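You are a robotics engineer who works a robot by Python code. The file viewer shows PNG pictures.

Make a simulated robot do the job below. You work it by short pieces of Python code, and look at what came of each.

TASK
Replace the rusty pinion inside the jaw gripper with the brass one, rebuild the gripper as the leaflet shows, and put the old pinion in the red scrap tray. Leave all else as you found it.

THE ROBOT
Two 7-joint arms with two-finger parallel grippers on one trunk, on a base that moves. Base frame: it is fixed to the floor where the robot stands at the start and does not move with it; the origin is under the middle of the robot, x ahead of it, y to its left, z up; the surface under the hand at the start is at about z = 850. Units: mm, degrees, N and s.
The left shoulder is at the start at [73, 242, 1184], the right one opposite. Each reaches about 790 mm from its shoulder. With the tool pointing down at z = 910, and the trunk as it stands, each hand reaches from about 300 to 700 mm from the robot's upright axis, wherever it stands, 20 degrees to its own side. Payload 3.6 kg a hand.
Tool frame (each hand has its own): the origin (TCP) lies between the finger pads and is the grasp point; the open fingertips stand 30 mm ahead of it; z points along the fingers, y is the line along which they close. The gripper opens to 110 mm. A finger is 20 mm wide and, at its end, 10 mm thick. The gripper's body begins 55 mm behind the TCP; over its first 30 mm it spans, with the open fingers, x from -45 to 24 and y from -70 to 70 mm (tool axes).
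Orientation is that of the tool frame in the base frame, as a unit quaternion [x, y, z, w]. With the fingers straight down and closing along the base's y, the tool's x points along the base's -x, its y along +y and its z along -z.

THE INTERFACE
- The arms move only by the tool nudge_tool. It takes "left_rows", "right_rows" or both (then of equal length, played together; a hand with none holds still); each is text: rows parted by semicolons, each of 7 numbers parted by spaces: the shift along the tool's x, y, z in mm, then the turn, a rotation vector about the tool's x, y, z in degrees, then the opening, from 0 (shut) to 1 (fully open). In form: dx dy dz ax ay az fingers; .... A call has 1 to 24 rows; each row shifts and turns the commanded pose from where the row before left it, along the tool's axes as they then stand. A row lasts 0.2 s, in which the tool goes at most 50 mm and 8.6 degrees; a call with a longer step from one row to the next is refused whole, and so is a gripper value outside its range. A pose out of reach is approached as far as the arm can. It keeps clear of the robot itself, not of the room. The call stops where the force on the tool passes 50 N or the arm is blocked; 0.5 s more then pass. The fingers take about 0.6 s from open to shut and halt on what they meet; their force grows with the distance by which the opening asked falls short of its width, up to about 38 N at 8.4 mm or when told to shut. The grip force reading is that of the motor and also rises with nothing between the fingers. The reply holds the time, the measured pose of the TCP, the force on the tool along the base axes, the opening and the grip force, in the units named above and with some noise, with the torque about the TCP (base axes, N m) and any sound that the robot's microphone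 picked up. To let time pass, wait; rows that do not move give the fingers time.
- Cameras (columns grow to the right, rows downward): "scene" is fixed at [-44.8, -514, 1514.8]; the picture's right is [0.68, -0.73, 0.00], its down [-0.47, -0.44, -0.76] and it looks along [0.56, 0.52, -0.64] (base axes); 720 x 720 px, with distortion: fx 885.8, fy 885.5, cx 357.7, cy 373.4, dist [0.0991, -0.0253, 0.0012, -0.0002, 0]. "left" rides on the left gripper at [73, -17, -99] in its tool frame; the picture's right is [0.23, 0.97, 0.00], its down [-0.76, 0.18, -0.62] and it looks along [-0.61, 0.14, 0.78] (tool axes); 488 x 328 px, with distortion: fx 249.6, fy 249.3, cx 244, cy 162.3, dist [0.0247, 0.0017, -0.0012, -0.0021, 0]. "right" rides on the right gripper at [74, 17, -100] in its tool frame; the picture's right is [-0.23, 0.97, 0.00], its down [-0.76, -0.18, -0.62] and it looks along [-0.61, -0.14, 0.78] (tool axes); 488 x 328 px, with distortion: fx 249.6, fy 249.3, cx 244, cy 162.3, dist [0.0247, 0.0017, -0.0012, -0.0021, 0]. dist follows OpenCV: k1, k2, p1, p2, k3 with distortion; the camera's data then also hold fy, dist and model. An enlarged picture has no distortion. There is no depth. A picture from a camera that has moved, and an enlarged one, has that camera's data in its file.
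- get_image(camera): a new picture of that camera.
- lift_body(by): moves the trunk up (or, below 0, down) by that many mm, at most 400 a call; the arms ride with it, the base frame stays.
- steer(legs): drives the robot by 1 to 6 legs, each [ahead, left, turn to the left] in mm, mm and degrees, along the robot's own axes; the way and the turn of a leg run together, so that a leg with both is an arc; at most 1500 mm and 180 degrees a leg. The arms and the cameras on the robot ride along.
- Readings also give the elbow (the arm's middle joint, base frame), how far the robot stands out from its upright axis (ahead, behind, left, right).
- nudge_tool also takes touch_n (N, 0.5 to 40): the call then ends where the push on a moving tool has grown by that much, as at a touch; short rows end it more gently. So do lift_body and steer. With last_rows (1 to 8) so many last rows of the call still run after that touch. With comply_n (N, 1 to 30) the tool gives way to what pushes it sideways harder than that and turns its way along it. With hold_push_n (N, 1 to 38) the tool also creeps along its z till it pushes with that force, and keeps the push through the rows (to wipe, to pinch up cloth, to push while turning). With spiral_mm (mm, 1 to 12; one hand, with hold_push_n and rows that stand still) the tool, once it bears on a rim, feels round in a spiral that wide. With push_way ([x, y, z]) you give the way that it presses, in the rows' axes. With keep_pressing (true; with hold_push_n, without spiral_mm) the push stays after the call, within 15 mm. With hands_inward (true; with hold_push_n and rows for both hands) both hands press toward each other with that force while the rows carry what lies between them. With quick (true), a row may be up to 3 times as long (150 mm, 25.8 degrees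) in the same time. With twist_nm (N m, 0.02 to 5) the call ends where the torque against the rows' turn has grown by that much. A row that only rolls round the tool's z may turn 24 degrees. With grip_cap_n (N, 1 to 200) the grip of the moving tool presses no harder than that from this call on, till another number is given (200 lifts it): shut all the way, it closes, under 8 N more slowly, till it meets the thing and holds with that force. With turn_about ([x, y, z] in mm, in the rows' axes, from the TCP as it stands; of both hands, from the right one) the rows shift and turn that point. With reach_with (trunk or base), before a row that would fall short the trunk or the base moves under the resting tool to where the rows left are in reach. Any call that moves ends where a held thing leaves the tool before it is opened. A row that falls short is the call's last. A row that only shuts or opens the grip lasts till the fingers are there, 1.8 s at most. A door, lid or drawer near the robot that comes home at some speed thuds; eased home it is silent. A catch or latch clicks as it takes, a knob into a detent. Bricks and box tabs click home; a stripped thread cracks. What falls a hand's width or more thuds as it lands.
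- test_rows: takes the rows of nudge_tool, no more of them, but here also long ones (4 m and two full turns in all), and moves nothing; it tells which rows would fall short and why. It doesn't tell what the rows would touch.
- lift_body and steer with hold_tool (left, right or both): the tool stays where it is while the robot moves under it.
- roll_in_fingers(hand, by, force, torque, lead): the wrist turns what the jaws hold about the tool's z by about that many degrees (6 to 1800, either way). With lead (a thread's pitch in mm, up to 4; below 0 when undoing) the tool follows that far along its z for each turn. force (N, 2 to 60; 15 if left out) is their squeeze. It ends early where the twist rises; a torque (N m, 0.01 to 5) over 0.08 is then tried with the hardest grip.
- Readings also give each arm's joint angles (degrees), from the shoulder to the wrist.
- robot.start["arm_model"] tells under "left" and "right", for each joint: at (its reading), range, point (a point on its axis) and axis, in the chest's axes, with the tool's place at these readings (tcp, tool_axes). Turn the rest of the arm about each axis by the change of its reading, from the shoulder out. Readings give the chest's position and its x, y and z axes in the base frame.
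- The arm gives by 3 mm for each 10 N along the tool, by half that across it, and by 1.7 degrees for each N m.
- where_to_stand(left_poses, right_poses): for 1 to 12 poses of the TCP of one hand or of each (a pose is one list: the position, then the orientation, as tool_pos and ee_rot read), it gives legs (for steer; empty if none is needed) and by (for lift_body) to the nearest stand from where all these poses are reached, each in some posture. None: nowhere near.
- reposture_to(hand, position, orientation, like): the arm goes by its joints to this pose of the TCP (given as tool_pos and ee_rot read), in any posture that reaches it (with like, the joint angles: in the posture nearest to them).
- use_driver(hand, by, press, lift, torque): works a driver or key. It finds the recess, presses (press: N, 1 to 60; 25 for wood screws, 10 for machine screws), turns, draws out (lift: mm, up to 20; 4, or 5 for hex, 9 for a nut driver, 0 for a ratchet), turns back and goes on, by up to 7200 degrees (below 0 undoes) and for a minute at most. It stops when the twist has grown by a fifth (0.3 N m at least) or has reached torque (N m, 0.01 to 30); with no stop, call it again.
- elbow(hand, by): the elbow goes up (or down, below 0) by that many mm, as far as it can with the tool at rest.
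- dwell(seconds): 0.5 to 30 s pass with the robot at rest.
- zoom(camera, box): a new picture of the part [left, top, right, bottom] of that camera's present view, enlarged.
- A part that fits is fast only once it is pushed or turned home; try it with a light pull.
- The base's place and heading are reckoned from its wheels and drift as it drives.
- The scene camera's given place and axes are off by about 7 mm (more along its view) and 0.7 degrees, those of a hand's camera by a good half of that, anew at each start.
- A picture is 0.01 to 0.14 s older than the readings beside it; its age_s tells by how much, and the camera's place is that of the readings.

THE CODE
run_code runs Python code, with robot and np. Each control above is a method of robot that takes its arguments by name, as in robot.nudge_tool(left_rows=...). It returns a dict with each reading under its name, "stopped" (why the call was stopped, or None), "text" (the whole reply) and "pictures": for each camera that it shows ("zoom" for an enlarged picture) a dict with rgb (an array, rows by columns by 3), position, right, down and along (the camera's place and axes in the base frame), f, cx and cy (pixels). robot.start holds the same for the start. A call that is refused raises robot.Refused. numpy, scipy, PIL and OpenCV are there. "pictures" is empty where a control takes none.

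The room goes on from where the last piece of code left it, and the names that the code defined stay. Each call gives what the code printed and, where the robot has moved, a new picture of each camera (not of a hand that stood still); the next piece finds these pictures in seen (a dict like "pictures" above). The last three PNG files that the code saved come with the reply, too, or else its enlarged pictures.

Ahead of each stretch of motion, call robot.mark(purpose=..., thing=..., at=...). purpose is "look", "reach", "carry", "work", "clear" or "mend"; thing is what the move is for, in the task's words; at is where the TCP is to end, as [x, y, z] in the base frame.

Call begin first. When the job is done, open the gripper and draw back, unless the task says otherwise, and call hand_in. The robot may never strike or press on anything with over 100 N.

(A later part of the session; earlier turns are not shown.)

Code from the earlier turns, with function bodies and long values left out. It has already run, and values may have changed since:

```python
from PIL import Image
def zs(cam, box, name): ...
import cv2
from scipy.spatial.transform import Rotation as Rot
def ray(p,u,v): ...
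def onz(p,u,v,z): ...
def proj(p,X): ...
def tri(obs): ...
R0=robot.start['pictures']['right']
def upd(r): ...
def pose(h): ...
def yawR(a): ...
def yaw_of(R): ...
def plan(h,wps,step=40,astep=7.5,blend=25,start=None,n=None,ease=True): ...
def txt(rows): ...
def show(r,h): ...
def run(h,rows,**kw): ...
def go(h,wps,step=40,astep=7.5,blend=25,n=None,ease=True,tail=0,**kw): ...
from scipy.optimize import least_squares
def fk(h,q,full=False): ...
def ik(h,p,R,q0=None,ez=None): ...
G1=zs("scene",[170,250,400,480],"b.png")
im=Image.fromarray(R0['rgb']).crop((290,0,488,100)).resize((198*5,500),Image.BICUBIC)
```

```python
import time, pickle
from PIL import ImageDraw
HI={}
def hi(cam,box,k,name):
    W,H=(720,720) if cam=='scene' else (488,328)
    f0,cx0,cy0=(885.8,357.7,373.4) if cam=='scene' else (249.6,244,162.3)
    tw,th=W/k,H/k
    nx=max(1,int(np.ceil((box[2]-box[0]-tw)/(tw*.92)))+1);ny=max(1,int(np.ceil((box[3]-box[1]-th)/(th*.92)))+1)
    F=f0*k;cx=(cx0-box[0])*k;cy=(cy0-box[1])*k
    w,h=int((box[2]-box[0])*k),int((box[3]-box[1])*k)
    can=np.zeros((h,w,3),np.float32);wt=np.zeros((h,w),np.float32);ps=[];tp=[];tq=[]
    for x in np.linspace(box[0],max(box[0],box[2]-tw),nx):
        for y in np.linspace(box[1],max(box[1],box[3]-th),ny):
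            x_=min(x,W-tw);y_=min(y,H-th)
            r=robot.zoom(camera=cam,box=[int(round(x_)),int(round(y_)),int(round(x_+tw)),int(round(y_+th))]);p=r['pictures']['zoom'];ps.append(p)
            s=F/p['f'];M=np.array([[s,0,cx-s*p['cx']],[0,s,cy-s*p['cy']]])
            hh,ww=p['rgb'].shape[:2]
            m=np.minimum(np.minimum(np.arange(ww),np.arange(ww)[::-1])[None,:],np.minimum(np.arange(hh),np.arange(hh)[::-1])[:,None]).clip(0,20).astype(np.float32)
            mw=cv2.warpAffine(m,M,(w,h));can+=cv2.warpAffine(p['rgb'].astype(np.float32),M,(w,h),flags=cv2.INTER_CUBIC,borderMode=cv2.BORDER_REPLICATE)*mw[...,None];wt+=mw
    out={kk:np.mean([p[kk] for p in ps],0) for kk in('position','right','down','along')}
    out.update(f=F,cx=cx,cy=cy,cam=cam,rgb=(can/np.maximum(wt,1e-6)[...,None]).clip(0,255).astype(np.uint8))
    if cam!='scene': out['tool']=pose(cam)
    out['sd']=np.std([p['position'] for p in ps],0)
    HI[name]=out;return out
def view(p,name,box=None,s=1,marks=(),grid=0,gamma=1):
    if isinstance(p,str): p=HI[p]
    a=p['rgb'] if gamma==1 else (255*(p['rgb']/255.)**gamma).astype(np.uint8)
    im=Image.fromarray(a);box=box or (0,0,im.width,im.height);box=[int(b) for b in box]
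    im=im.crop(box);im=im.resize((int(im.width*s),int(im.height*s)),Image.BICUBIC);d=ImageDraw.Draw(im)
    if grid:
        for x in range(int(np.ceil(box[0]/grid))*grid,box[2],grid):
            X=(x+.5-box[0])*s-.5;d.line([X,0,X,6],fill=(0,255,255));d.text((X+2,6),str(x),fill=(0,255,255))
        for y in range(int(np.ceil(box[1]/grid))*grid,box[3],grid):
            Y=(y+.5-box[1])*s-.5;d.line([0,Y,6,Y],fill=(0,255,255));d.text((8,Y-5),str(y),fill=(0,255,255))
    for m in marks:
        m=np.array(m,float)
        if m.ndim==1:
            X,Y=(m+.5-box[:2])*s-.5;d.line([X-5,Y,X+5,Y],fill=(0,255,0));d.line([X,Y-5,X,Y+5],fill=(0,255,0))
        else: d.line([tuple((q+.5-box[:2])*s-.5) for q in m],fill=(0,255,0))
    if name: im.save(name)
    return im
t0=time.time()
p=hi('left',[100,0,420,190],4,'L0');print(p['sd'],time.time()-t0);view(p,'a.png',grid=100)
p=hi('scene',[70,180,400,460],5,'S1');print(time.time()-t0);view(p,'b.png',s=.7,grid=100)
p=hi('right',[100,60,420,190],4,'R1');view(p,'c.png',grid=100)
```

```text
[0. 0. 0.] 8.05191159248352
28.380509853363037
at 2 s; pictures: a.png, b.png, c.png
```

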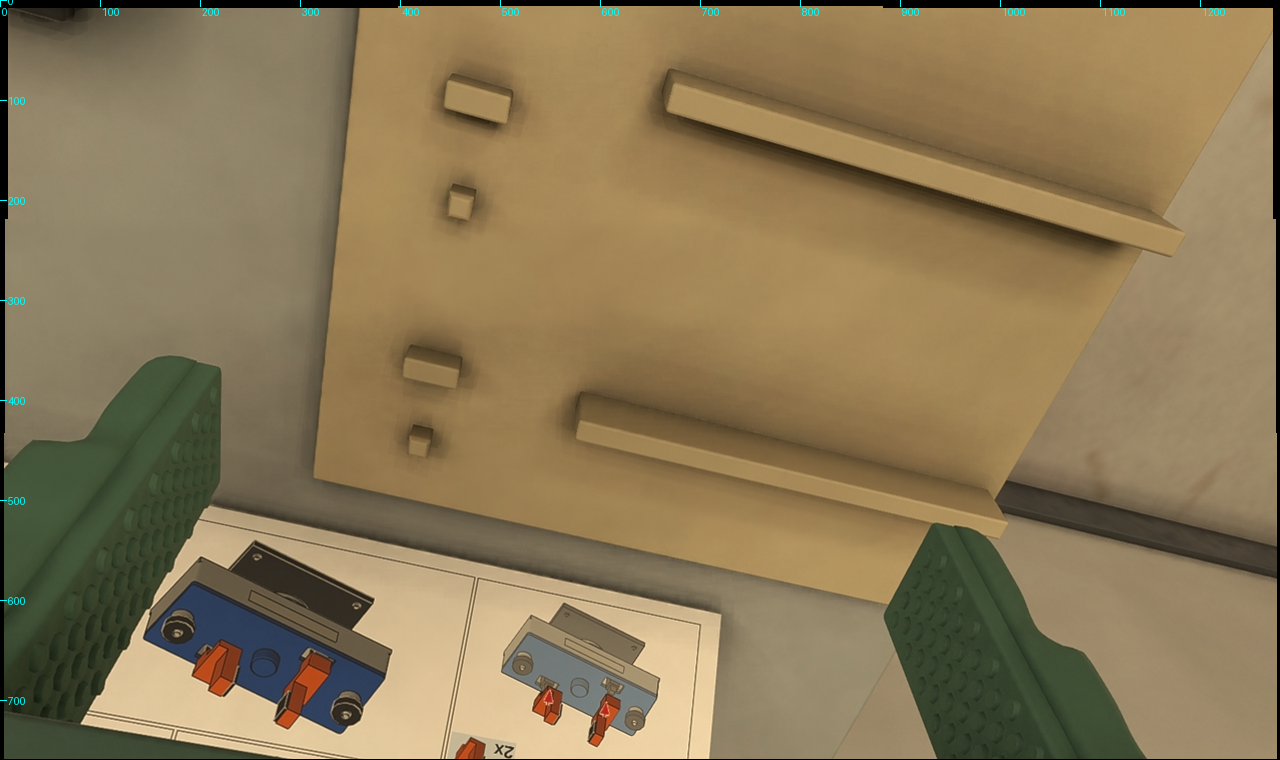

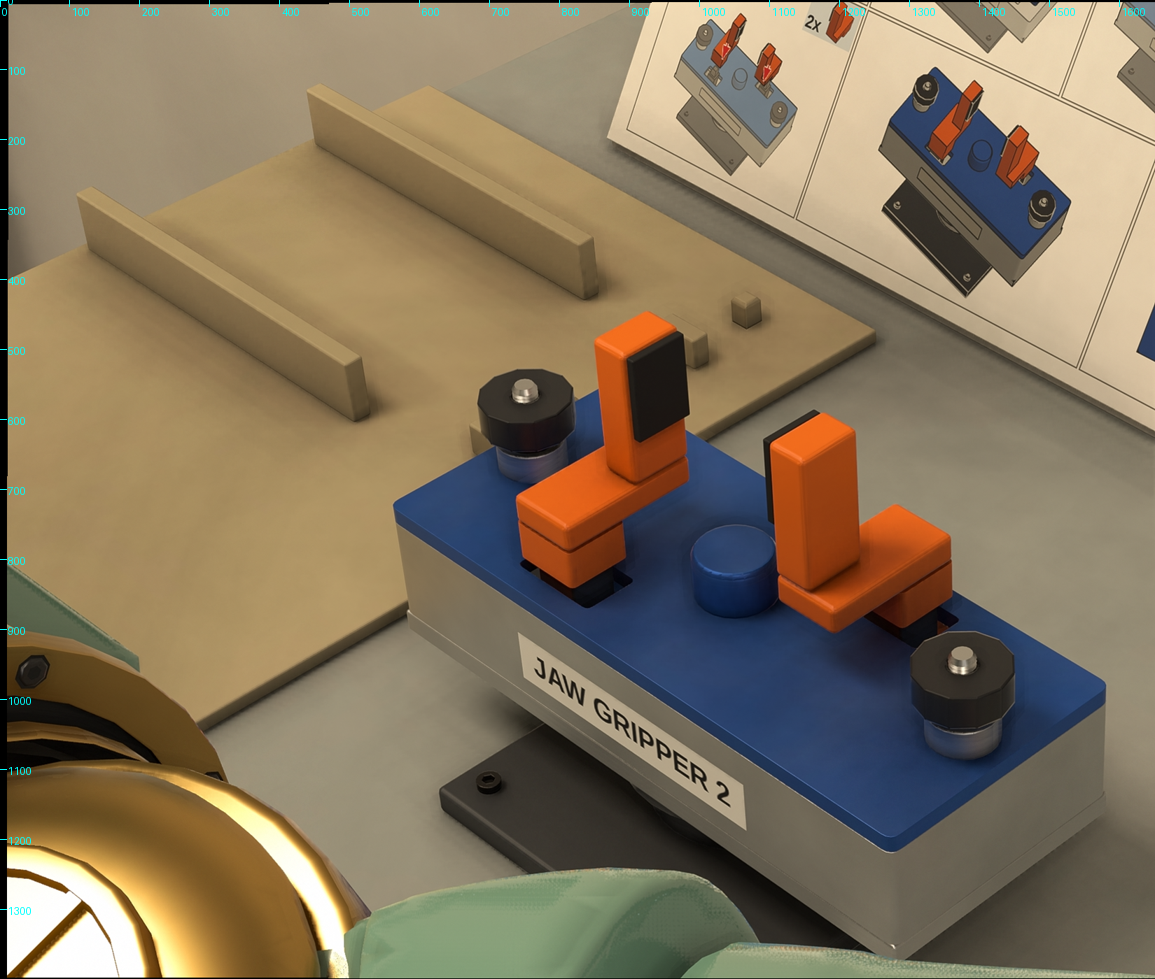

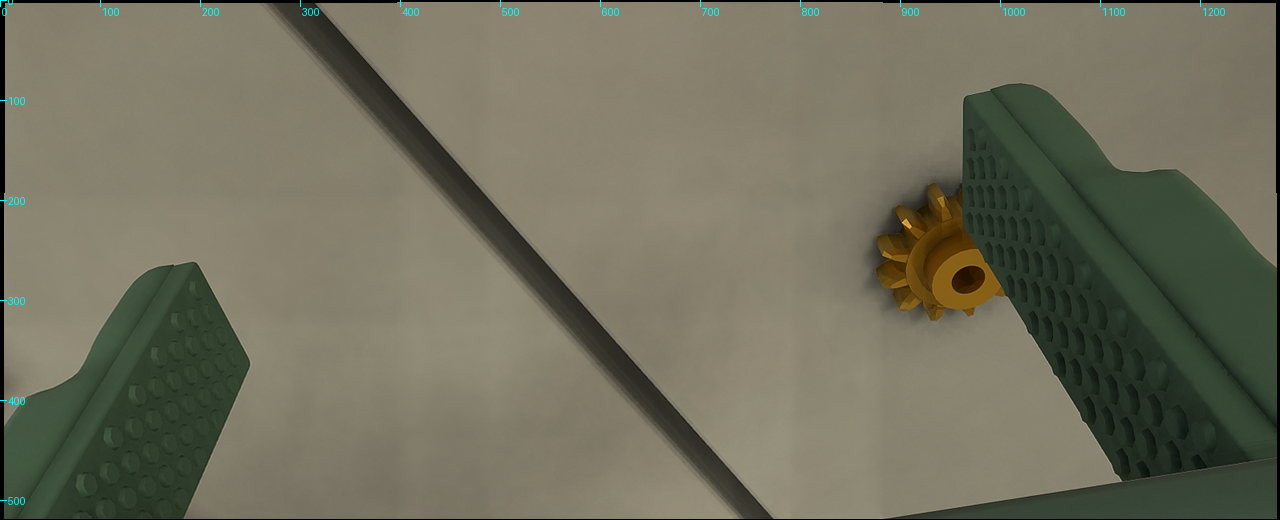

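```python
def onax(p,u,v,ax,val):
    o,d=ray(p,u,v); return o+d*(val-o[ax])/d[ax]
S=HI['S1']
for n,q in dict(topL=(637/.7,334/.7),topR=(813/.7,438/.7),studL=(525/.7,386/.7),studR=(962/.7,654/.7),knob=(736/.7,555/.7),nutL=(526/.7,397/.7),nutR=(962/.7,666/.7)).items():
    print(n,onax(S,*q,0,419))
view(S,'a.png',box=(660,420,1060,900),s=2,grid=50)
view(S,'b.png',box=(1050,560,1480,1110),s=2,grid=50)
def tool2w(h,v,tool=None):
    p,R=tool or pose(h); return p+R.apply(v)
L=HI['L0']
mk=[proj(L,tool2w('left',[sx*10,sy*55,30])) for sx in(-1,1) for sy in(-1,1)];print(mk)
view(L,'c.png',marks=mk,grid=100)
for p in ([392,65,1085],[392,65,985],[447,-10,985],[419,-69,985],[419,27,960],[602,225,885],[460,225,885],[370,230,880],[520,340,910]):
    for yw in (0,90,-90):
        q,e,pts=ik('left',np.array(p),yawR(yw)); print(p,yw,q,round(e,1),pts[3])
```

```text
topL [ 419.    63.  1024.3]
topR [ 419.    -8.2 1023.2]
studL [419.  118.6 980.1]
studR [419.  -63.5 978.4]
knob [419.   27.1 964.3]
nutL [419.  118.8 976. ]
nutR [419.  -63.4 974.2]
[array([194.7, 477.2]), array([890.5, 615.8]), array([194.3, 348.6]), array([946.4, 511.7])]
[392, 65, 1085] 0 [ 113.8   25.9  -89.3  114.1  141.7 -111.1  124.5] 0.0 [ 355.9  352.  1261.6]
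[392, 65, 1085] 90 [ 153.    11.  -132.8  114.1  156.4  -63.6  172. ] 0.0 [ 269.3  280.2 1424.9]
[392, 65, 1085] -90 [  97.    23.2  -70.9  114.1  148.4 -137.2   53.6] 0.0 [ 370.8  339.4 1185.4]
[392, 65, 985] 0 [  97.5   26.2  -90.7  116.8  123.6 -108.6  125.5] 0.0 [ 365.8  353.4 1178.6]
[392, 65, 985] 90 [ 144.1    2.6 -141.4  116.8  142.3  -43.8  172. ] 0.0 [ 307.7  238.1 1391.3]
[392, 65, 985] -90 [  82.3   24.3  -74.4  116.8  128.4 -131.5   47.2] 0.0 [ 359.3  344.8 1108.7]
[447, -10, 985] 0 [  97.7   11.   -90.6   94.4  123.9 -108.5  118.2] 0.0 [ 384.8  272.8 1179.1]
[447, -10, 985] 90 [ 134.2   -4.9 -135.    94.4  150.1  -57.5  172. ] 0.0 [ 336.   194.5 1347.4]
[447, -10, 985] -90 [  84.4    9.3  -75.    94.3  123.7 -129.9   38.6] 0.0 [ 377.9  264.6 1115.1]
[419, -69, 985] 0 [  98.7    1.1  -91.9   90.2  124.2 -106.8  123.1] 0.0 [ 385.5  218.5 1184.3]
[419, -69, 985] 90 [ 137.3  -16.2 -134.8   90.2  159.1  -55.5  172. ] 0.0 [ 314.9  135.2 1352. ]
[419, -69, 985] -90 [  85.8   -0.1  -77.8   90.2  122.6 -127.6   43.1] 0.0 [ 378.8  212.6 1121.5]
[419, 27, 960] 0 [  93.8   18.5  -91.   105.9  119.5 -107.8  121.9] 0.0 [ 377.1  313.4 1158.6]
[419, 27, 960] 90 [ 136.9   -3.1 -140.2  105.9  143.9  -46.2  172. ] 0.0 [ 330.3  206.5 1359.1]
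[419, 27, 960] -90 [  80.6   17.1  -76.3  105.9  121.2 -128.    40.9] 0.0 [ 366.9  306.6 1096.2]
[602, 225, 885] 0 [ 86.   28.8 -88.4  63.8 111.8 -97.5  65.2] 0.0 [ 354.   366.5 1122.6]
[602, 225, 885] 90 [ 91.6  28.5 -99.3  63.9 116.9 -90.7 152.8] 0.0 [ 358.4  365.3 1144.5]
[602, 225, 885] -90 [  82.    28.4  -80.5   63.8  108.3 -102.6  -23.2] 0.0 [ 350.7  365.  1106.8]
[460, 225, 885] 0 [ 81.8  48.6 -88.7 107.5 106.5 -99.4  90.2] 0.0 [ 291.9  456.6 1118.9]
[460, 225, 885] 90 [ 110.7   41.9 -127.   107.5  109.9  -70.5  172. ] 0.0 [ 318.9  432.9 1219. ]
[460, 225, 885] -90 [  75.1   48.1  -80.1  107.5  106.4 -105.7    1.8] 0.0 [ 285.8  455.  1097.3]
[370, 230, 880] 0 [ 79.3  57.8 -92.  127.5 100.7 -98.5 101.5] 0.0 [ 253.2  490.2 1119.9]
[370, 230, 880] 90 [ 124.5   41.8 -147.   123.1  105.2  -53.9  172. ] 14.8 [ 302.3  437.9 1268.6]
[370, 230, 880] -90 [  74.8   57.7  -86.9  127.5  101.2 -101.7   12.1] 0.0 [ 248.9  490.  1108.5]
[520, 340, 910] 0 [ 85.3  55.1 -86.3  90.2 113.1 -99.7  66. ] 0.0 [ 270.4  481.2 1139.4]
[520, 340, 910] 90 [ 92.7  55.  -96.9  90.2 114.6 -93.7 153.8] 0.0 [ 274.2  480.9 1159.8]
[520, 340, 910] -90 [  78.    54.5  -75.8   90.2  111.7 -105.9  -22. ] 0.0 [ 267.   479.3 1118.9]
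at 2 s; pictures: a.png, b.png, c.png
```

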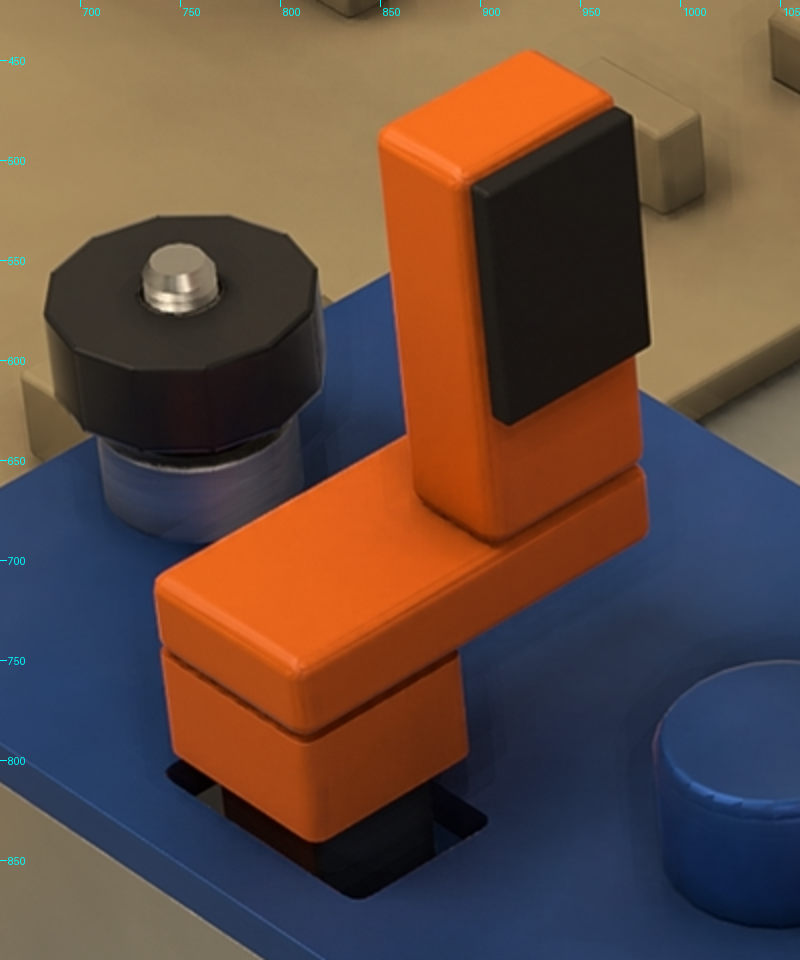

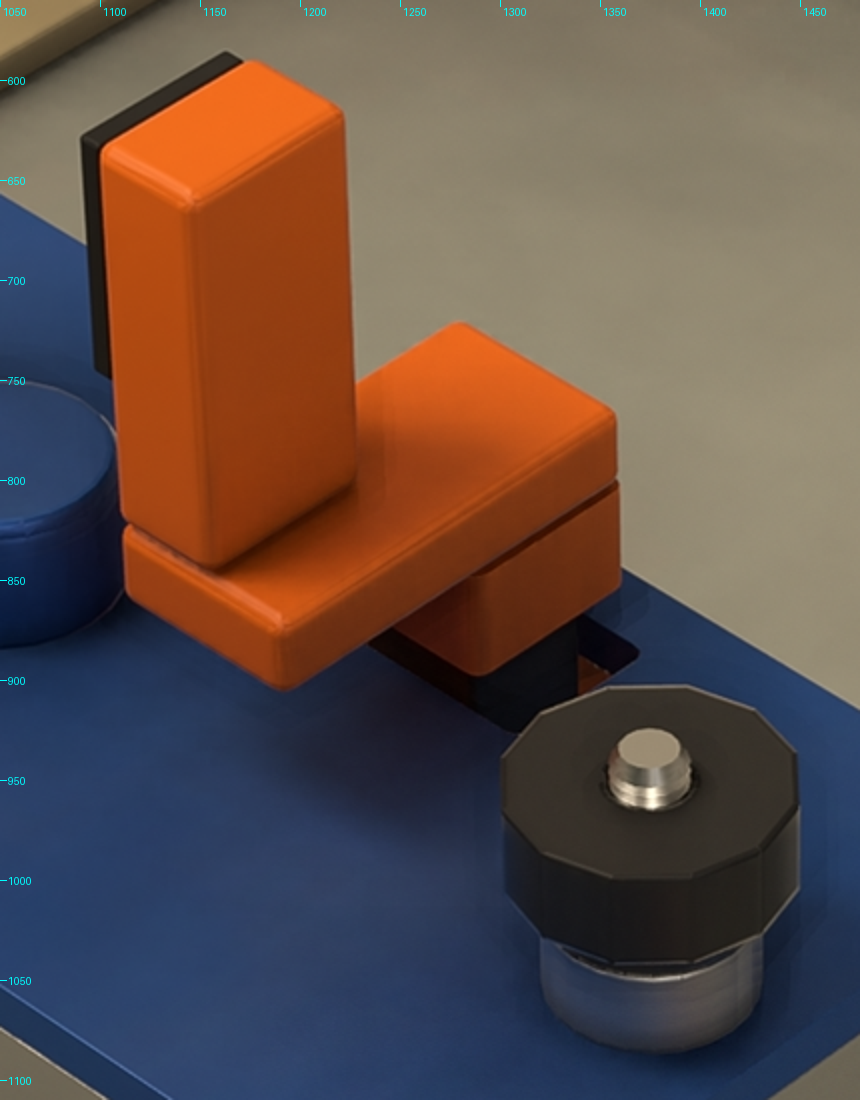

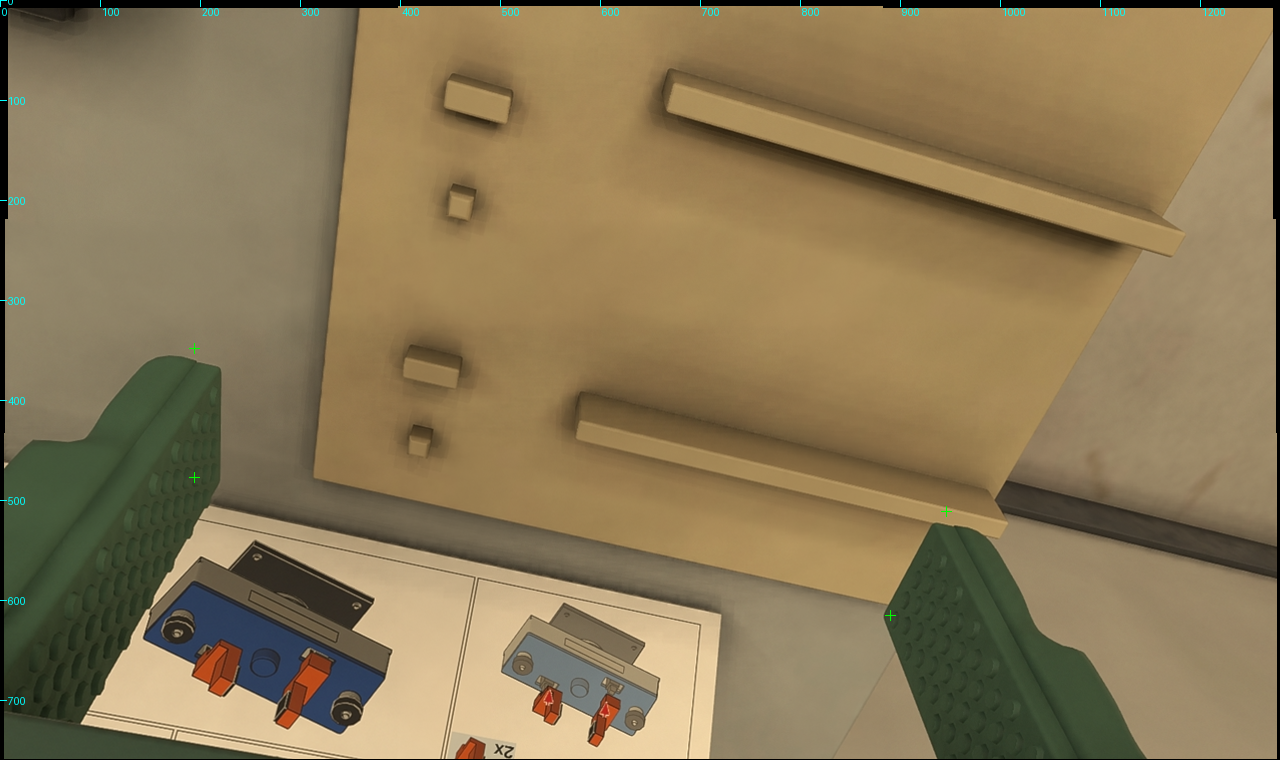

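```python
robot.mark(purpose='reach',thing='left jaw of the gripper',at=[393,66,1075])
r=go('left',[([393,66,1075],yawR(0),42)])
print(r['left_elbow'],r['left_joint angles'],r['chest position'])
p=hi('left',[40,0,420,190],4,'L1');view(p,'a.png',grid=100)
```

```text
t 4.3 stop None left pos [391.7, 66.4, 1075.2] yaw 0.2 z [  -0.     0.2 -100. ] F [0.1, -0.5, 0.6] M [0.0, 0.0, -0.02] w 42.4 g 0.1
    left joints allow a turn about the tool's z of: [330.0, -100.0]
[355.1, 350.7, 1257.1] [113.2, 26.1, -90.4, 114.7, 139.9, -109.6, 124.1] [53.9, 0.1, 1186.3]
at 4 s; pictures: scene, left, a.png
```

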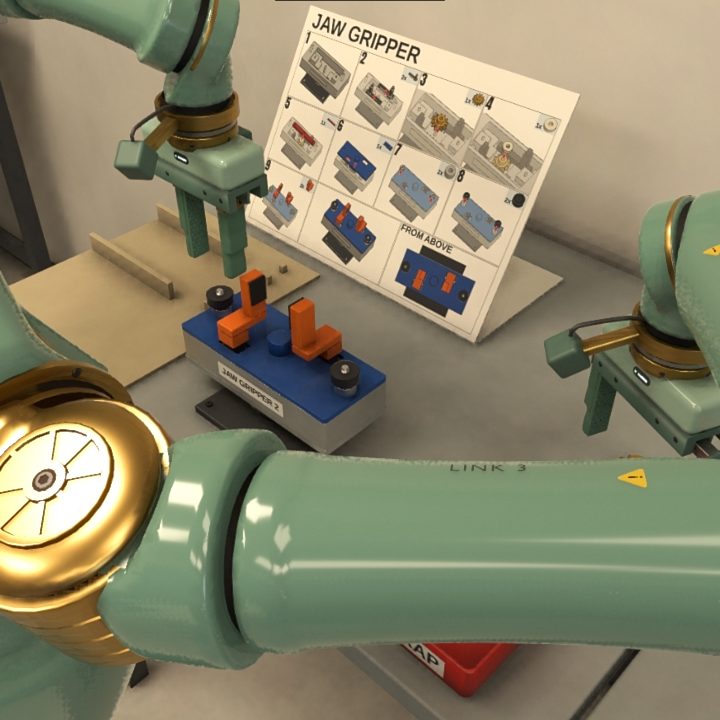

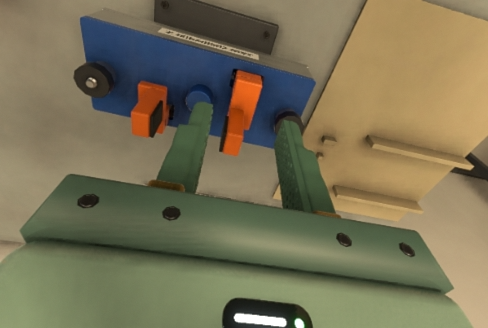

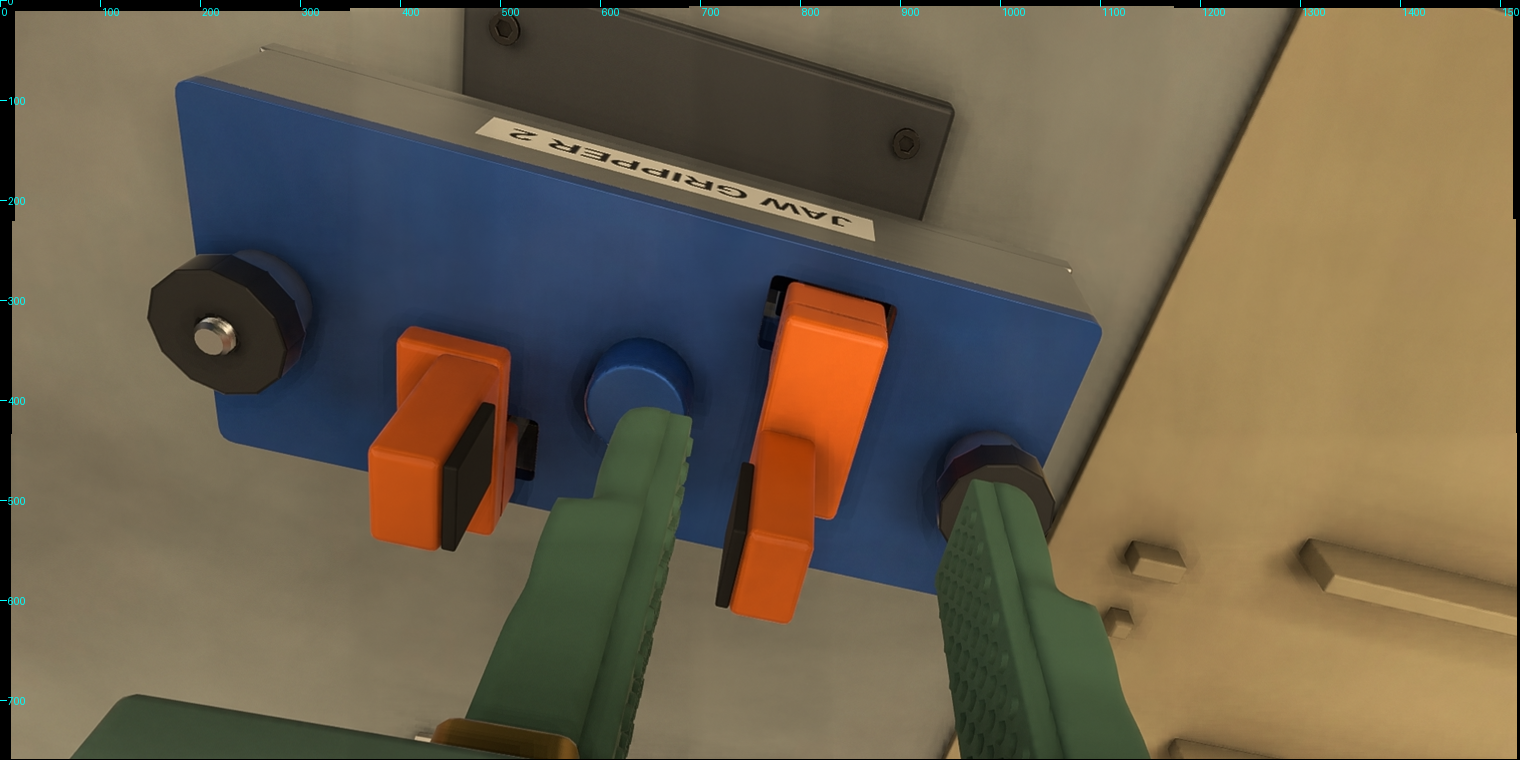

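```python
def sheet(items,name,half=30,s=6,cols=4):
    """items: (picname,u,v,label) crops centred on guess, cross at the guess, ticks every 10 px"""
    W=2*half*s;rows=(len(items)+cols-1)//cols
    out=Image.new('RGB',(W*cols,W*rows))
    for i,(pn,u,v,lab) in enumerate(items):
        p=HI[pn];M=np.array([[s,0,W/2-s*u],[0,s,W/2-s*v]],float)
        a=cv2.warpAffine(p['rgb'],M,(W,W),flags=cv2.INTER_CUBIC).astype(float)
        lo,hi_=np.percentile(a,1),np.percentile(a,99.5);a=(255*((a-lo*.7)/(hi_-lo*.7+1)).clip(0,1)**.8).astype(np.uint8)
        im=Image.fromarray(a);d=ImageDraw.Draw(im);c=W/2
        for k in range(-half//10*10,half,10):
            d.line([c+k*s,W-8,c+k*s,W],fill=(0,255,255));d.line([0,c+k*s,8,c+k*s],fill=(0,255,255))
        for a_,b_ in((3,12),(-3,-12)):
            d.line([c+a_,c,c+b_,c],fill=(0,255,0));d.line([c,c+a_,c,c+b_],fill=(0,255,0))
        d.text((10,2),'%s %s %.1f,%.1f'%(lab,pn,u,v),fill=(255,255,0));d.rectangle([0,0,W-1,W-1],outline=(0,0,0))
        out.paste(im,(W*(i%cols),W*(i//cols)))
    out.save(name)
p=hi('scene',[160,180,280,300],6,'S2');view(p,'c.png',grid=50,s=1.4)
A=[('S1',1374.5,934,'studR'),('L1',209,339,'studR'),('S1',698,1115,'bolt'),('L1',906,145,'bolt'),
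('S1',741,903,'labTL'),('L1',875,240,'labTL'),('S1',1063,1122,'labTR'),('L1',475,133,'labTR'),
('S1',745,962,'labBL'),('L1',873,221,'labBL'),('S1',1066,1185,'labBR'),('L1',494,117,'labBR')]
sheet(A,'a.png',half=25,s=6)
B=[('S1',1066,429,'peg1'),('L0',419,446,'peg1'),('L0',460,206,'peg2'),('L1',1121,628,'peg2'),
('L0',477,103,'blk2'),('L1',1161,569,'blk2'),('S1',1251,474,'matFR'),('L0',314,477,'matFR'),
('S1',505,512,'rail2end'),('L0',670,96,'rail2end'),('L1',1331,579,'rail2end'),('S1',838,345,'rail1end')]
sheet(B,'b.png',half=35,s=5)
```

```text
at 4 s; pictures: c.png, a.png, b.png
```

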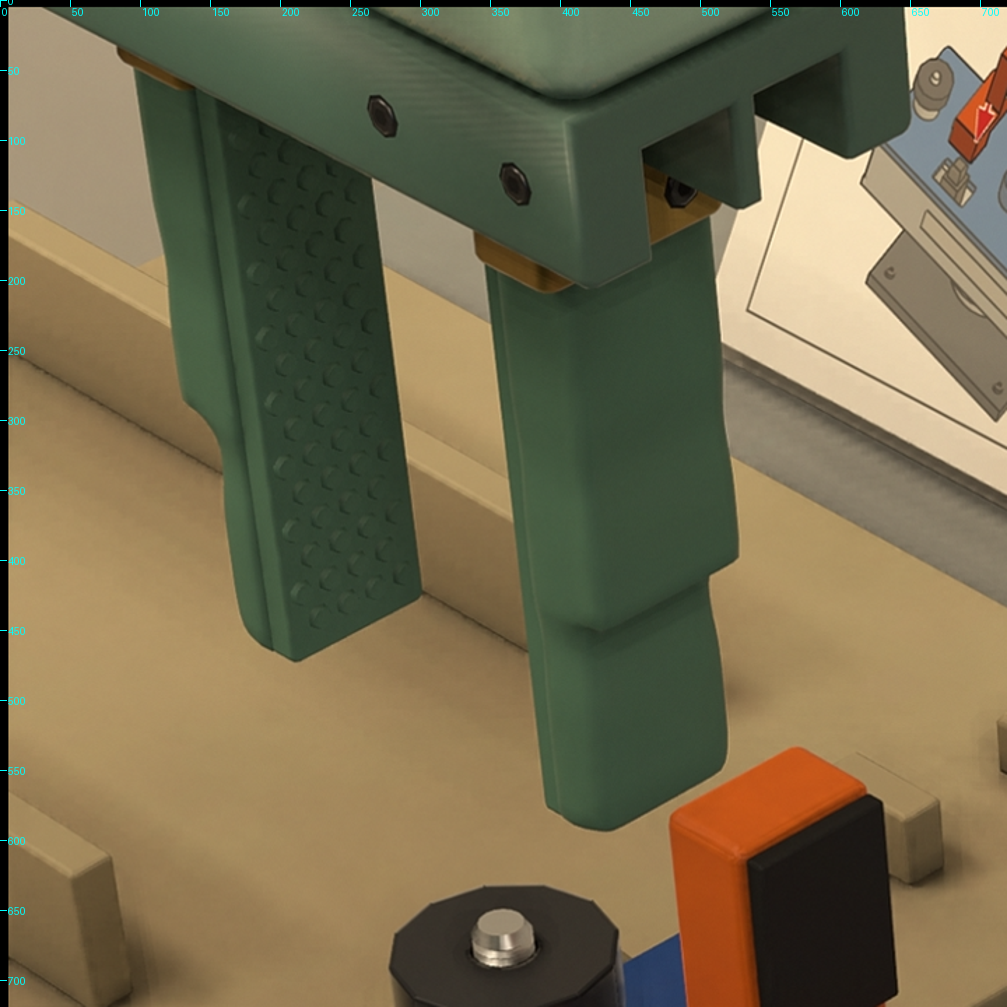

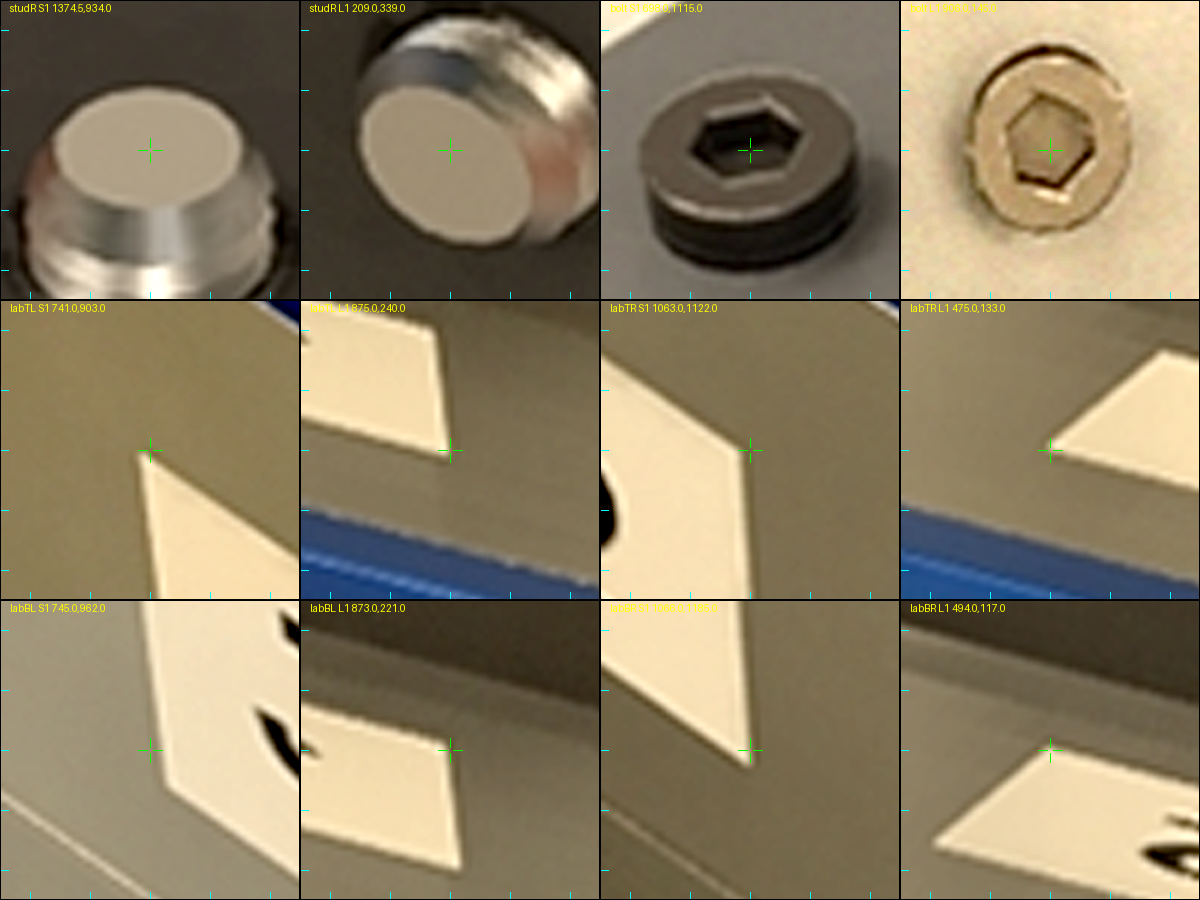

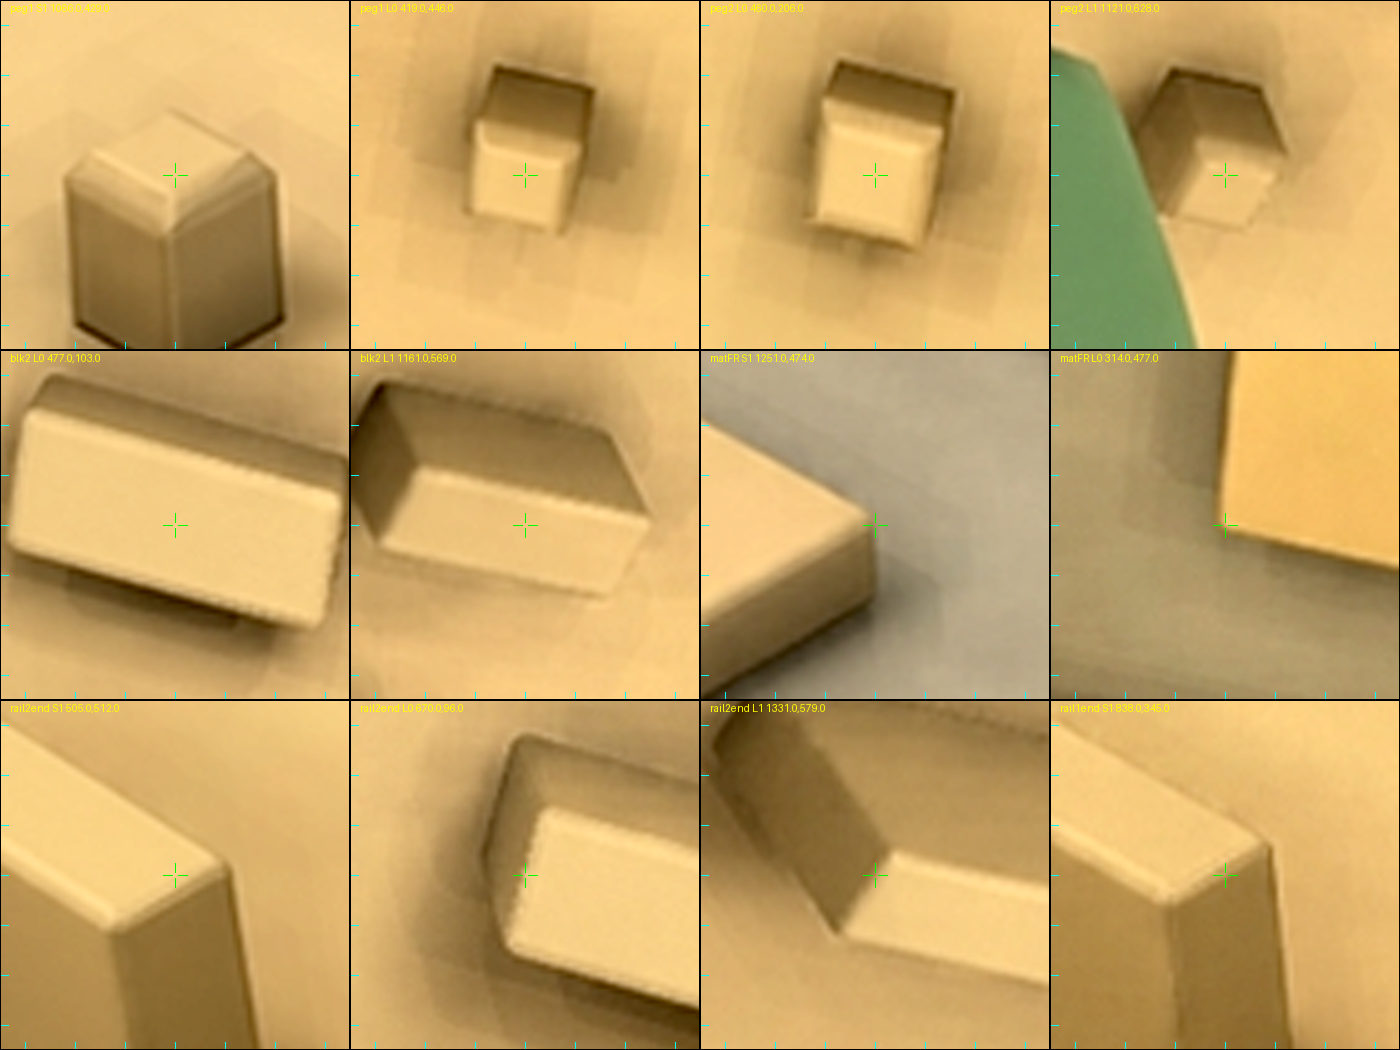

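```python
OBS={}
def ob(n,*a):
    OBS.setdefault(n,{})
    for i in range(0,len(a),3): OBS[n][a[i]]=(a[i+1],a[i+2])
ob('studR','S1',1374.3,933.6,'L1',208.3,341.5)
ob('bolt','S1',697.5,1113.8,'L1',905.8,143.7)
ob('labTL','S1',739,903,'L1',875,241.3);ob('labTR','S1',1061.6,1122.3,'L1',474,132.8)
ob('labBL','S1',747.4,968,'L1',872.6,220);ob('labBR','S1',1066.3,1188,'L1',493.7,116)
ob('peg1','S1',1065,424.7,'L0',417.8,448.6);ob('peg2','L0',459.2,209.8,'L1',1121.5,631)
ob('blk2','L0',476.5,102,'L1',1159,570);ob('matFR','S1',1251,472.5,'L0',312.5,477.3)
ob('rail2end','S1',504.3,517.3,'L0',670,96,'L1',1328.5,582.7);ob('rail1end','S1',836.7,345,'L0',577.5,431)
# finger obs: (picture, hand, picture giving the tool pose, width, sx, sy, u, v)
FO=[('L0','left','L0',110,1,-1,220,369),('L0','left','L0',110,-1,-1,220,482),('L0','left','L0',110,1,1,932,524),('L0','left','L0',110,-1,1,885,617),
('L1','left','L1',42.2,1,-1,691,418),('L1','left','L1',42.2,1,1,977,480),('L1','left','L1',42.2,-1,1,937,583),
('S2','left','L1',42.2,1,1,212,472),('S2','left','L1',42.2,-1,1,300.7,425.7),('S2','left','L1',42.2,1,-1,390,575.7),
('R1','right','R1',110,1,-1,195,262),('R1','right','R1',110,-1,-1,250,364),('R1','right','R1',110,1,1,964,97),('R1','right','R1',110,-1,1,964,226)]
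MOUNT={'left':np.array([73,-17,-99.]),'right':np.array([74,17,-100.])}
CAL={c:np.zeros(6) for c in('scene','left','right')};PD={};PT={};FG=np.array([9.5,0,30.])
def corr(p,d=None,pd=None):
    if isinstance(p,str):
        pd=PD.get(p) if pd is None else pd;p=HI[p]
    d=CAL[p['cam']] if d is None else d
    if pd is not None: d=d+pd
    A=np.array([p['right'],p['down'],p['along']]).T
    U,_,Vt=np.linalg.svd(A);A=U@Vt
    B=A@Rot.from_rotvec(d[3:],degrees=True).as_matrix()
    q=dict(p);q.update(position=p['position']+A@d[:3],right=B[:,0],down=B[:,1],along=B[:,2]);return q
EXTRA=[]
def bundle(verbose=True,sig=1.0):
    global FG
    names=[n for n in OBS if len(OBS[n])>=2]
    pics=sorted({k for n in names for k in OBS[n]}|{f[0] for f in FO});hp=[k for k in pics if HI[k]['cam']!='scene']
    X0=[tri([(corr(k),*uv) for k,uv in OBS[n].items()])[0] for n in names]
    x0=np.concatenate([CAL['scene'],CAL['left'],CAL['right'],FG,np.zeros(6*len(hp)),np.ravel(X0)])
    def un(x):
        cal=dict(scene=x[:6],left=x[6:12],right=x[12:18]);pd={k:x[21+6*i:27+6*i] for i,k in enumerate(hp)}
        return cal,x[18:21],pd,dict(zip(names,x[21+6*len(hp):].reshape(-1,3)))
    def f(x,lab=None):
        cal,fg,pd,X=un(x);C={k:corr(HI[k],cal[HI[k]['cam']],pd.get(k)) for k in pics};e=[]
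        for n in names:
            for k,uv in OBS[n].items():
                r=proj(C[k],X[n])-uv;e+=list(r/sig)
                if lab is not None: lab.append((n,k,r))
        for k,h,tk,w,sx,sy,u,v in FO:
            Ck=C[k] if HI[k]['cam']!=h else corr(HI[k],cal[h])
            r=proj(Ck,tool2w(h,[sx*fg[0],sy*(w/2-fg[1]),fg[2]],HI[tk]['tool']))-(u,v);e+=list(r/2.5)
            if lab is not None: lab.append(('finger%d%d'%(sx,sy),k,r))
        for g in EXTRA: e+=list(np.atleast_1d(g(X)))
        e+=list(cal['scene']/[4,4,8,.45,.45,.45])+list(cal['left']/[2.3,2.3,4,.25,.25,.25])+list(cal['right']/[2.3,2.3,4,.25,.25,.25])+list((fg-[9.5,0,30])/[1,1.5,.7])
        for k in hp: e+=list(pd[k]/[.2,.2,.2,.06,.06,.06])
        return np.array(e)
    s=least_squares(f,x0,loss='soft_l1',f_scale=2);cal,fg,pd,X=un(s.x);CAL.update(cal);FG=fg;PD.update(pd);PT.update(X)
    cov=np.linalg.inv(s.jac.T@s.jac);sd=np.sqrt(np.diag(cov));_,_,_,SX=un(sd)
    lab=[];f(s.x,lab)
    print('cost',round(s.cost,1),'n',len(s.fun)-len(x0));[print(c,np.round(CAL[c],2).tolist()) for c in CAL];print('finger',fg)
    print('big',[(n,k,np.round(r,1).tolist()) for n,k,r in lab if np.linalg.norm(r)>2.5])
    if verbose:
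        for n in names: print(n,X[n],SX[n])
bundle()
```

```text
cost 14.5 n 42
scene [1.16, 0.85, -0.55, -0.37, 0.38, 0.93]
left [-0.43, -0.14, -9.5, -0.11, -0.15, -0.03]
right [0.75, 2.62, 1.9, -0.07, 0.01, -0.04]
finger [ 9.7 -0.9 30.2]
big [('finger11', 'L0', [2.1, -3.2]), ('finger1-1', 'L1', [3.4, 4.6]), ('finger11', 'L1', [-2.3, 1.6]), ('finger11', 'S2', [-2.6, 1.2])]
studR [427.  -65.2 966.6] [0.6 0.8 1.1]
bolt [371.9  87.4 864.7] [0.8 0.7 1.4]
labTL [384.8  79.  921. ] [0.6 0.6 1.2]
labTR [382.8 -20.4 920.4] [0.7 0.7 1.2]
labBL [384.6  79.1 903. ] [0.7 0.6 1.2]
labBR [382.6 -20.3 902.5] [0.7 0.8 1.2]
peg1 [612.2 220.1 866.1] [1.1 1.  1.6]
peg2 [523.6 222.  865.1] [1.  0.9 1.6]
blk2 [491.  222.3 868. ] [0.9 0.8 1.5]
matFR [640.7 180.  854.5] [1.2 1.1 1.7]
rail2end [474.  277.5 881.8] [0.9 0.8 1.4]
rail1end [583.8 275.8 880.9] [1.1 0.9 1.6]
at 4 s; pictures: none, as the robot has not moved
```

```python
S=corr('S1');L=corr('L1')
sL=onz(S,749.7,550.5,PT['studR'][2]);sR=PT['studR'];print(sL,sR,np.linalg.norm(sL-sR),np.degrees(np.arctan2(-(sL-sR)[0],(sL-sR)[1])),(sL+sR)/2)
print('knob',tri([(S,1051,788),(L,634,405)]))
print('cover corner',tri([(S,1274,1200),(L,174,82)]),tri([(S,560,722),(L,1103,327)]),tri([(S,1582,977),(L,222,440)]))
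print('armL top near corners',tri([(S,810,756),(L,782,318)]),tri([(S,736,710),(L,889,345)]))
print('upright L top',tri([(S,891,511),(L,750,529)]),tri([(S,848,486),(L,814,543)]),tri([(S,926,443),(L,790,625)]))
print('armR top near corners',tri([(S,1191,874),(L,396,341)]),tri([(S,1110,823),(L,512,365)]))
print('upright R top',tri([(S,1146,661),(L,367,450)]),tri([(S,1223,613),(L,370,541)]))
view('L1','a.png',box=(690,250,930,640),s=3,grid=50)
view('L1','b.png',box=(340,300,720,570),s=3,grid=50)
```

```text
[431.6 121.9 966.6] [427.  -65.2 966.6] 187.12989036676473 -1.4152555554745703 [429.3  28.4 966.6]
knob (array([428.1,  27.3, 952.7]), array([0.7, 0.7]))
cover corner (array([383. , -79.7, 936.6]), array([0.2, 0.2])) (array([387.4, 137.8, 937.5]), array([0.1, 0.1])) (array([470.7, -80.9, 936.7]), array([0.1, 0.1]))
armL top near corners (array([392.4,  57.9, 966.7]), array([0.3, 0.3])) (array([393.6,  82.6, 965.1]), array([0.1, 0.1]))
upright L top (array([ 419.4,   58.1, 1012.1]), array([0.3, 0.3])) (array([ 419.8,   71.3, 1011.9]), array([0.3, 0.3])) (array([ 441. ,   71.1, 1011.9]), array([0.1, 0.1]))
armR top near corners (array([417.8, -24.9, 965.3]), array([0.2, 0.2])) (array([419.1,  -0.1, 963.5]), array([0.5, 0.5]))
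upright R top (array([ 418.2,  -15.3, 1012.2]), array([0.2, 0.2])) (array([ 438.9,  -15.6, 1012.4]), array([0.2, 0.2]))
at 4 s; pictures: a.png, b.png
```

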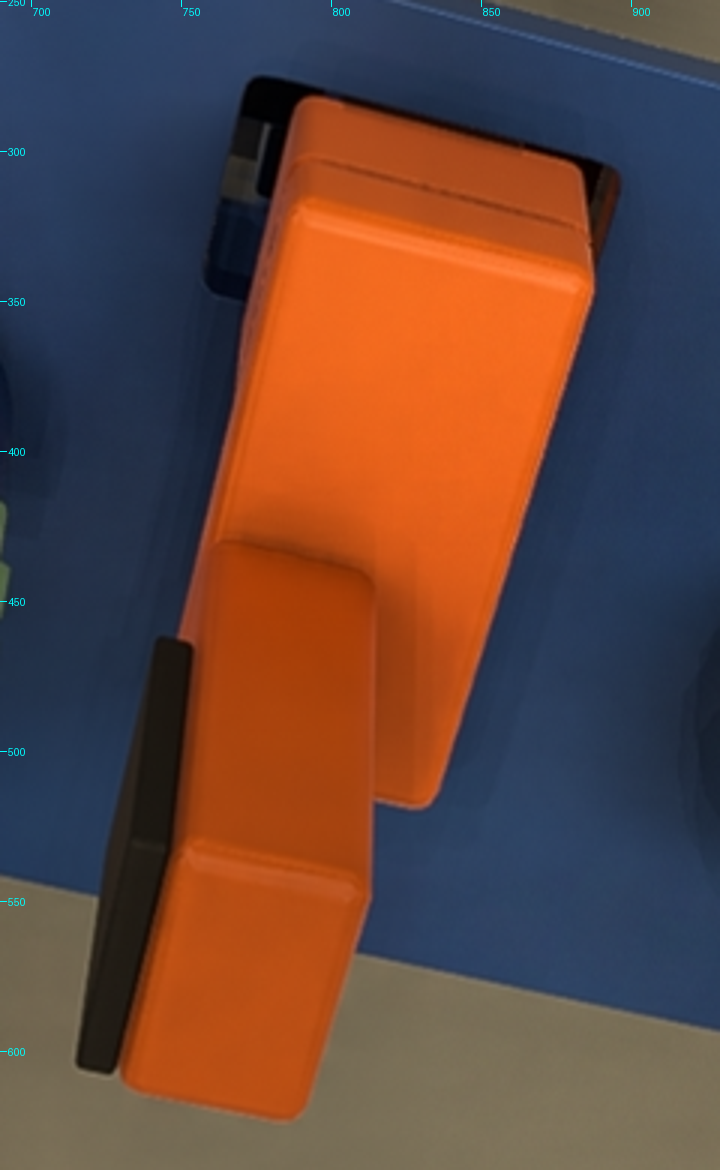

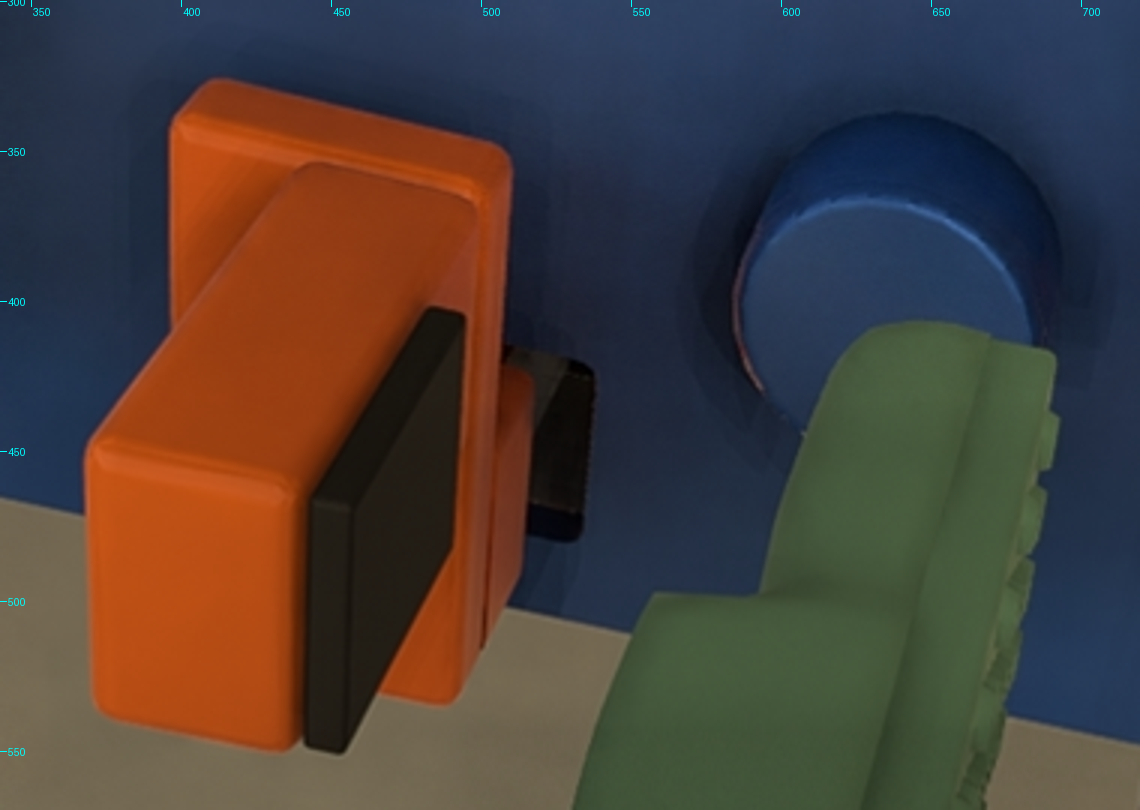

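```python
HC=np.array([429.1,28.3,0]);HY=-1.2
def H(x,y,z): return HC+Rot.from_euler('z',HY,degrees=True).apply([x,y,z])
def toH(X): return Rot.from_euler('z',-HY,degrees=True).apply(np.array(X)-HC)
def boxl(T,x0,x1,y0,y1,z0,z1):
    c=lambda z:[T(x0,y0,z),T(x1,y0,z),T(x1,y1,z),T(x0,y1,z),T(x0,y0,z)]
    a,b=c(z0),c(z1);return [a,b]+[[a[i],b[i]] for i in range(4)]
def circ(c,r,n=48): return [np.array(c)+[r*np.cos(t),r*np.sin(t),0] for t in np.linspace(0,2*np.pi,n+1)]
def over(pn,lines,name,s=2,pad=40,gamma=1,pts=()):
    p=corr(pn);mk=[[proj(p,X) for X in l] for l in lines]+[proj(p,X) for X in pts]
    a=np.vstack(mk);b=np.r_[a.min(0)-pad,a.max(0)+pad]
    return view(HI[pn],name,box=b,s=s,marks=mk,grid=50,gamma=gamma)
def jaw(T):  # origin: socket centre at its underside, arm toward +x, pad toward -y
    return boxl(T,-11,11,-12,12,0,13)+boxl(T,-11,37,-12,12,13,22)+boxl(T,15,37,-12,2,22,68)
JL=lambda x,y,z:H(x-26,y+41.2,z+944.3);JR=lambda x,y,z:H(26-x,-y-41.2,z+944.3)
m=jaw(JL)+jaw(JR)+[circ(H(0,0,952.7),13)]
over('S1',m,'a.png',s=1.8);over('L1',m,'b.png',s=2.2)
print(JL(0,0,0),JR(0,0,0))
```

```text
Traceback (most recent call last):
  File "code17", line 17, in <module>
    over('S1',m,'a.png',s=1.8);over('L1',m,'b.png',s=2.2)
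    ~~~~^^^^^^^^^^^^^^^^^^^^^^
  File "code17", line 12, in over
    return view(HI[pn],name,box=b,s=s,marks=mk,grid=50,gamma=gamma)
  File "code11", line 30, in view
    im=Image.fromarray(a);box=box or (0,0,im.width,im.height);box=[int(b) for b in box]
                              ^^^^^^^^^^^^^^^^^^^^^^^^^^^^^^^
ValueError: The truth value of an array with more than one element is ambiguous. Use a.any() or a.all()
at 4 s; pictures: none, as the robot has not moved
```

```python
def over(pn,lines,name,s=2,pad=40,gamma=1,pts=()):
    p=corr(pn);mk=[[proj(p,X) for X in l] for l in lines]+[proj(p,X) for X in pts]
    a=np.vstack(mk);b=list(np.r_[a.min(0)-pad,a.max(0)+pad])
    return view(HI[pn],name,box=b,s=s,marks=mk,grid=50,gamma=gamma)
over('S1',m,'a.png',s=1.8);over('L1',m,'b.png',s=2.2)
print(JL(0,0,0),JR(0,0,0))
```

```text
[404.   70.  944.3] [454.2 -13.4 944.3]
at 4 s; pictures: a.png, b.png
```

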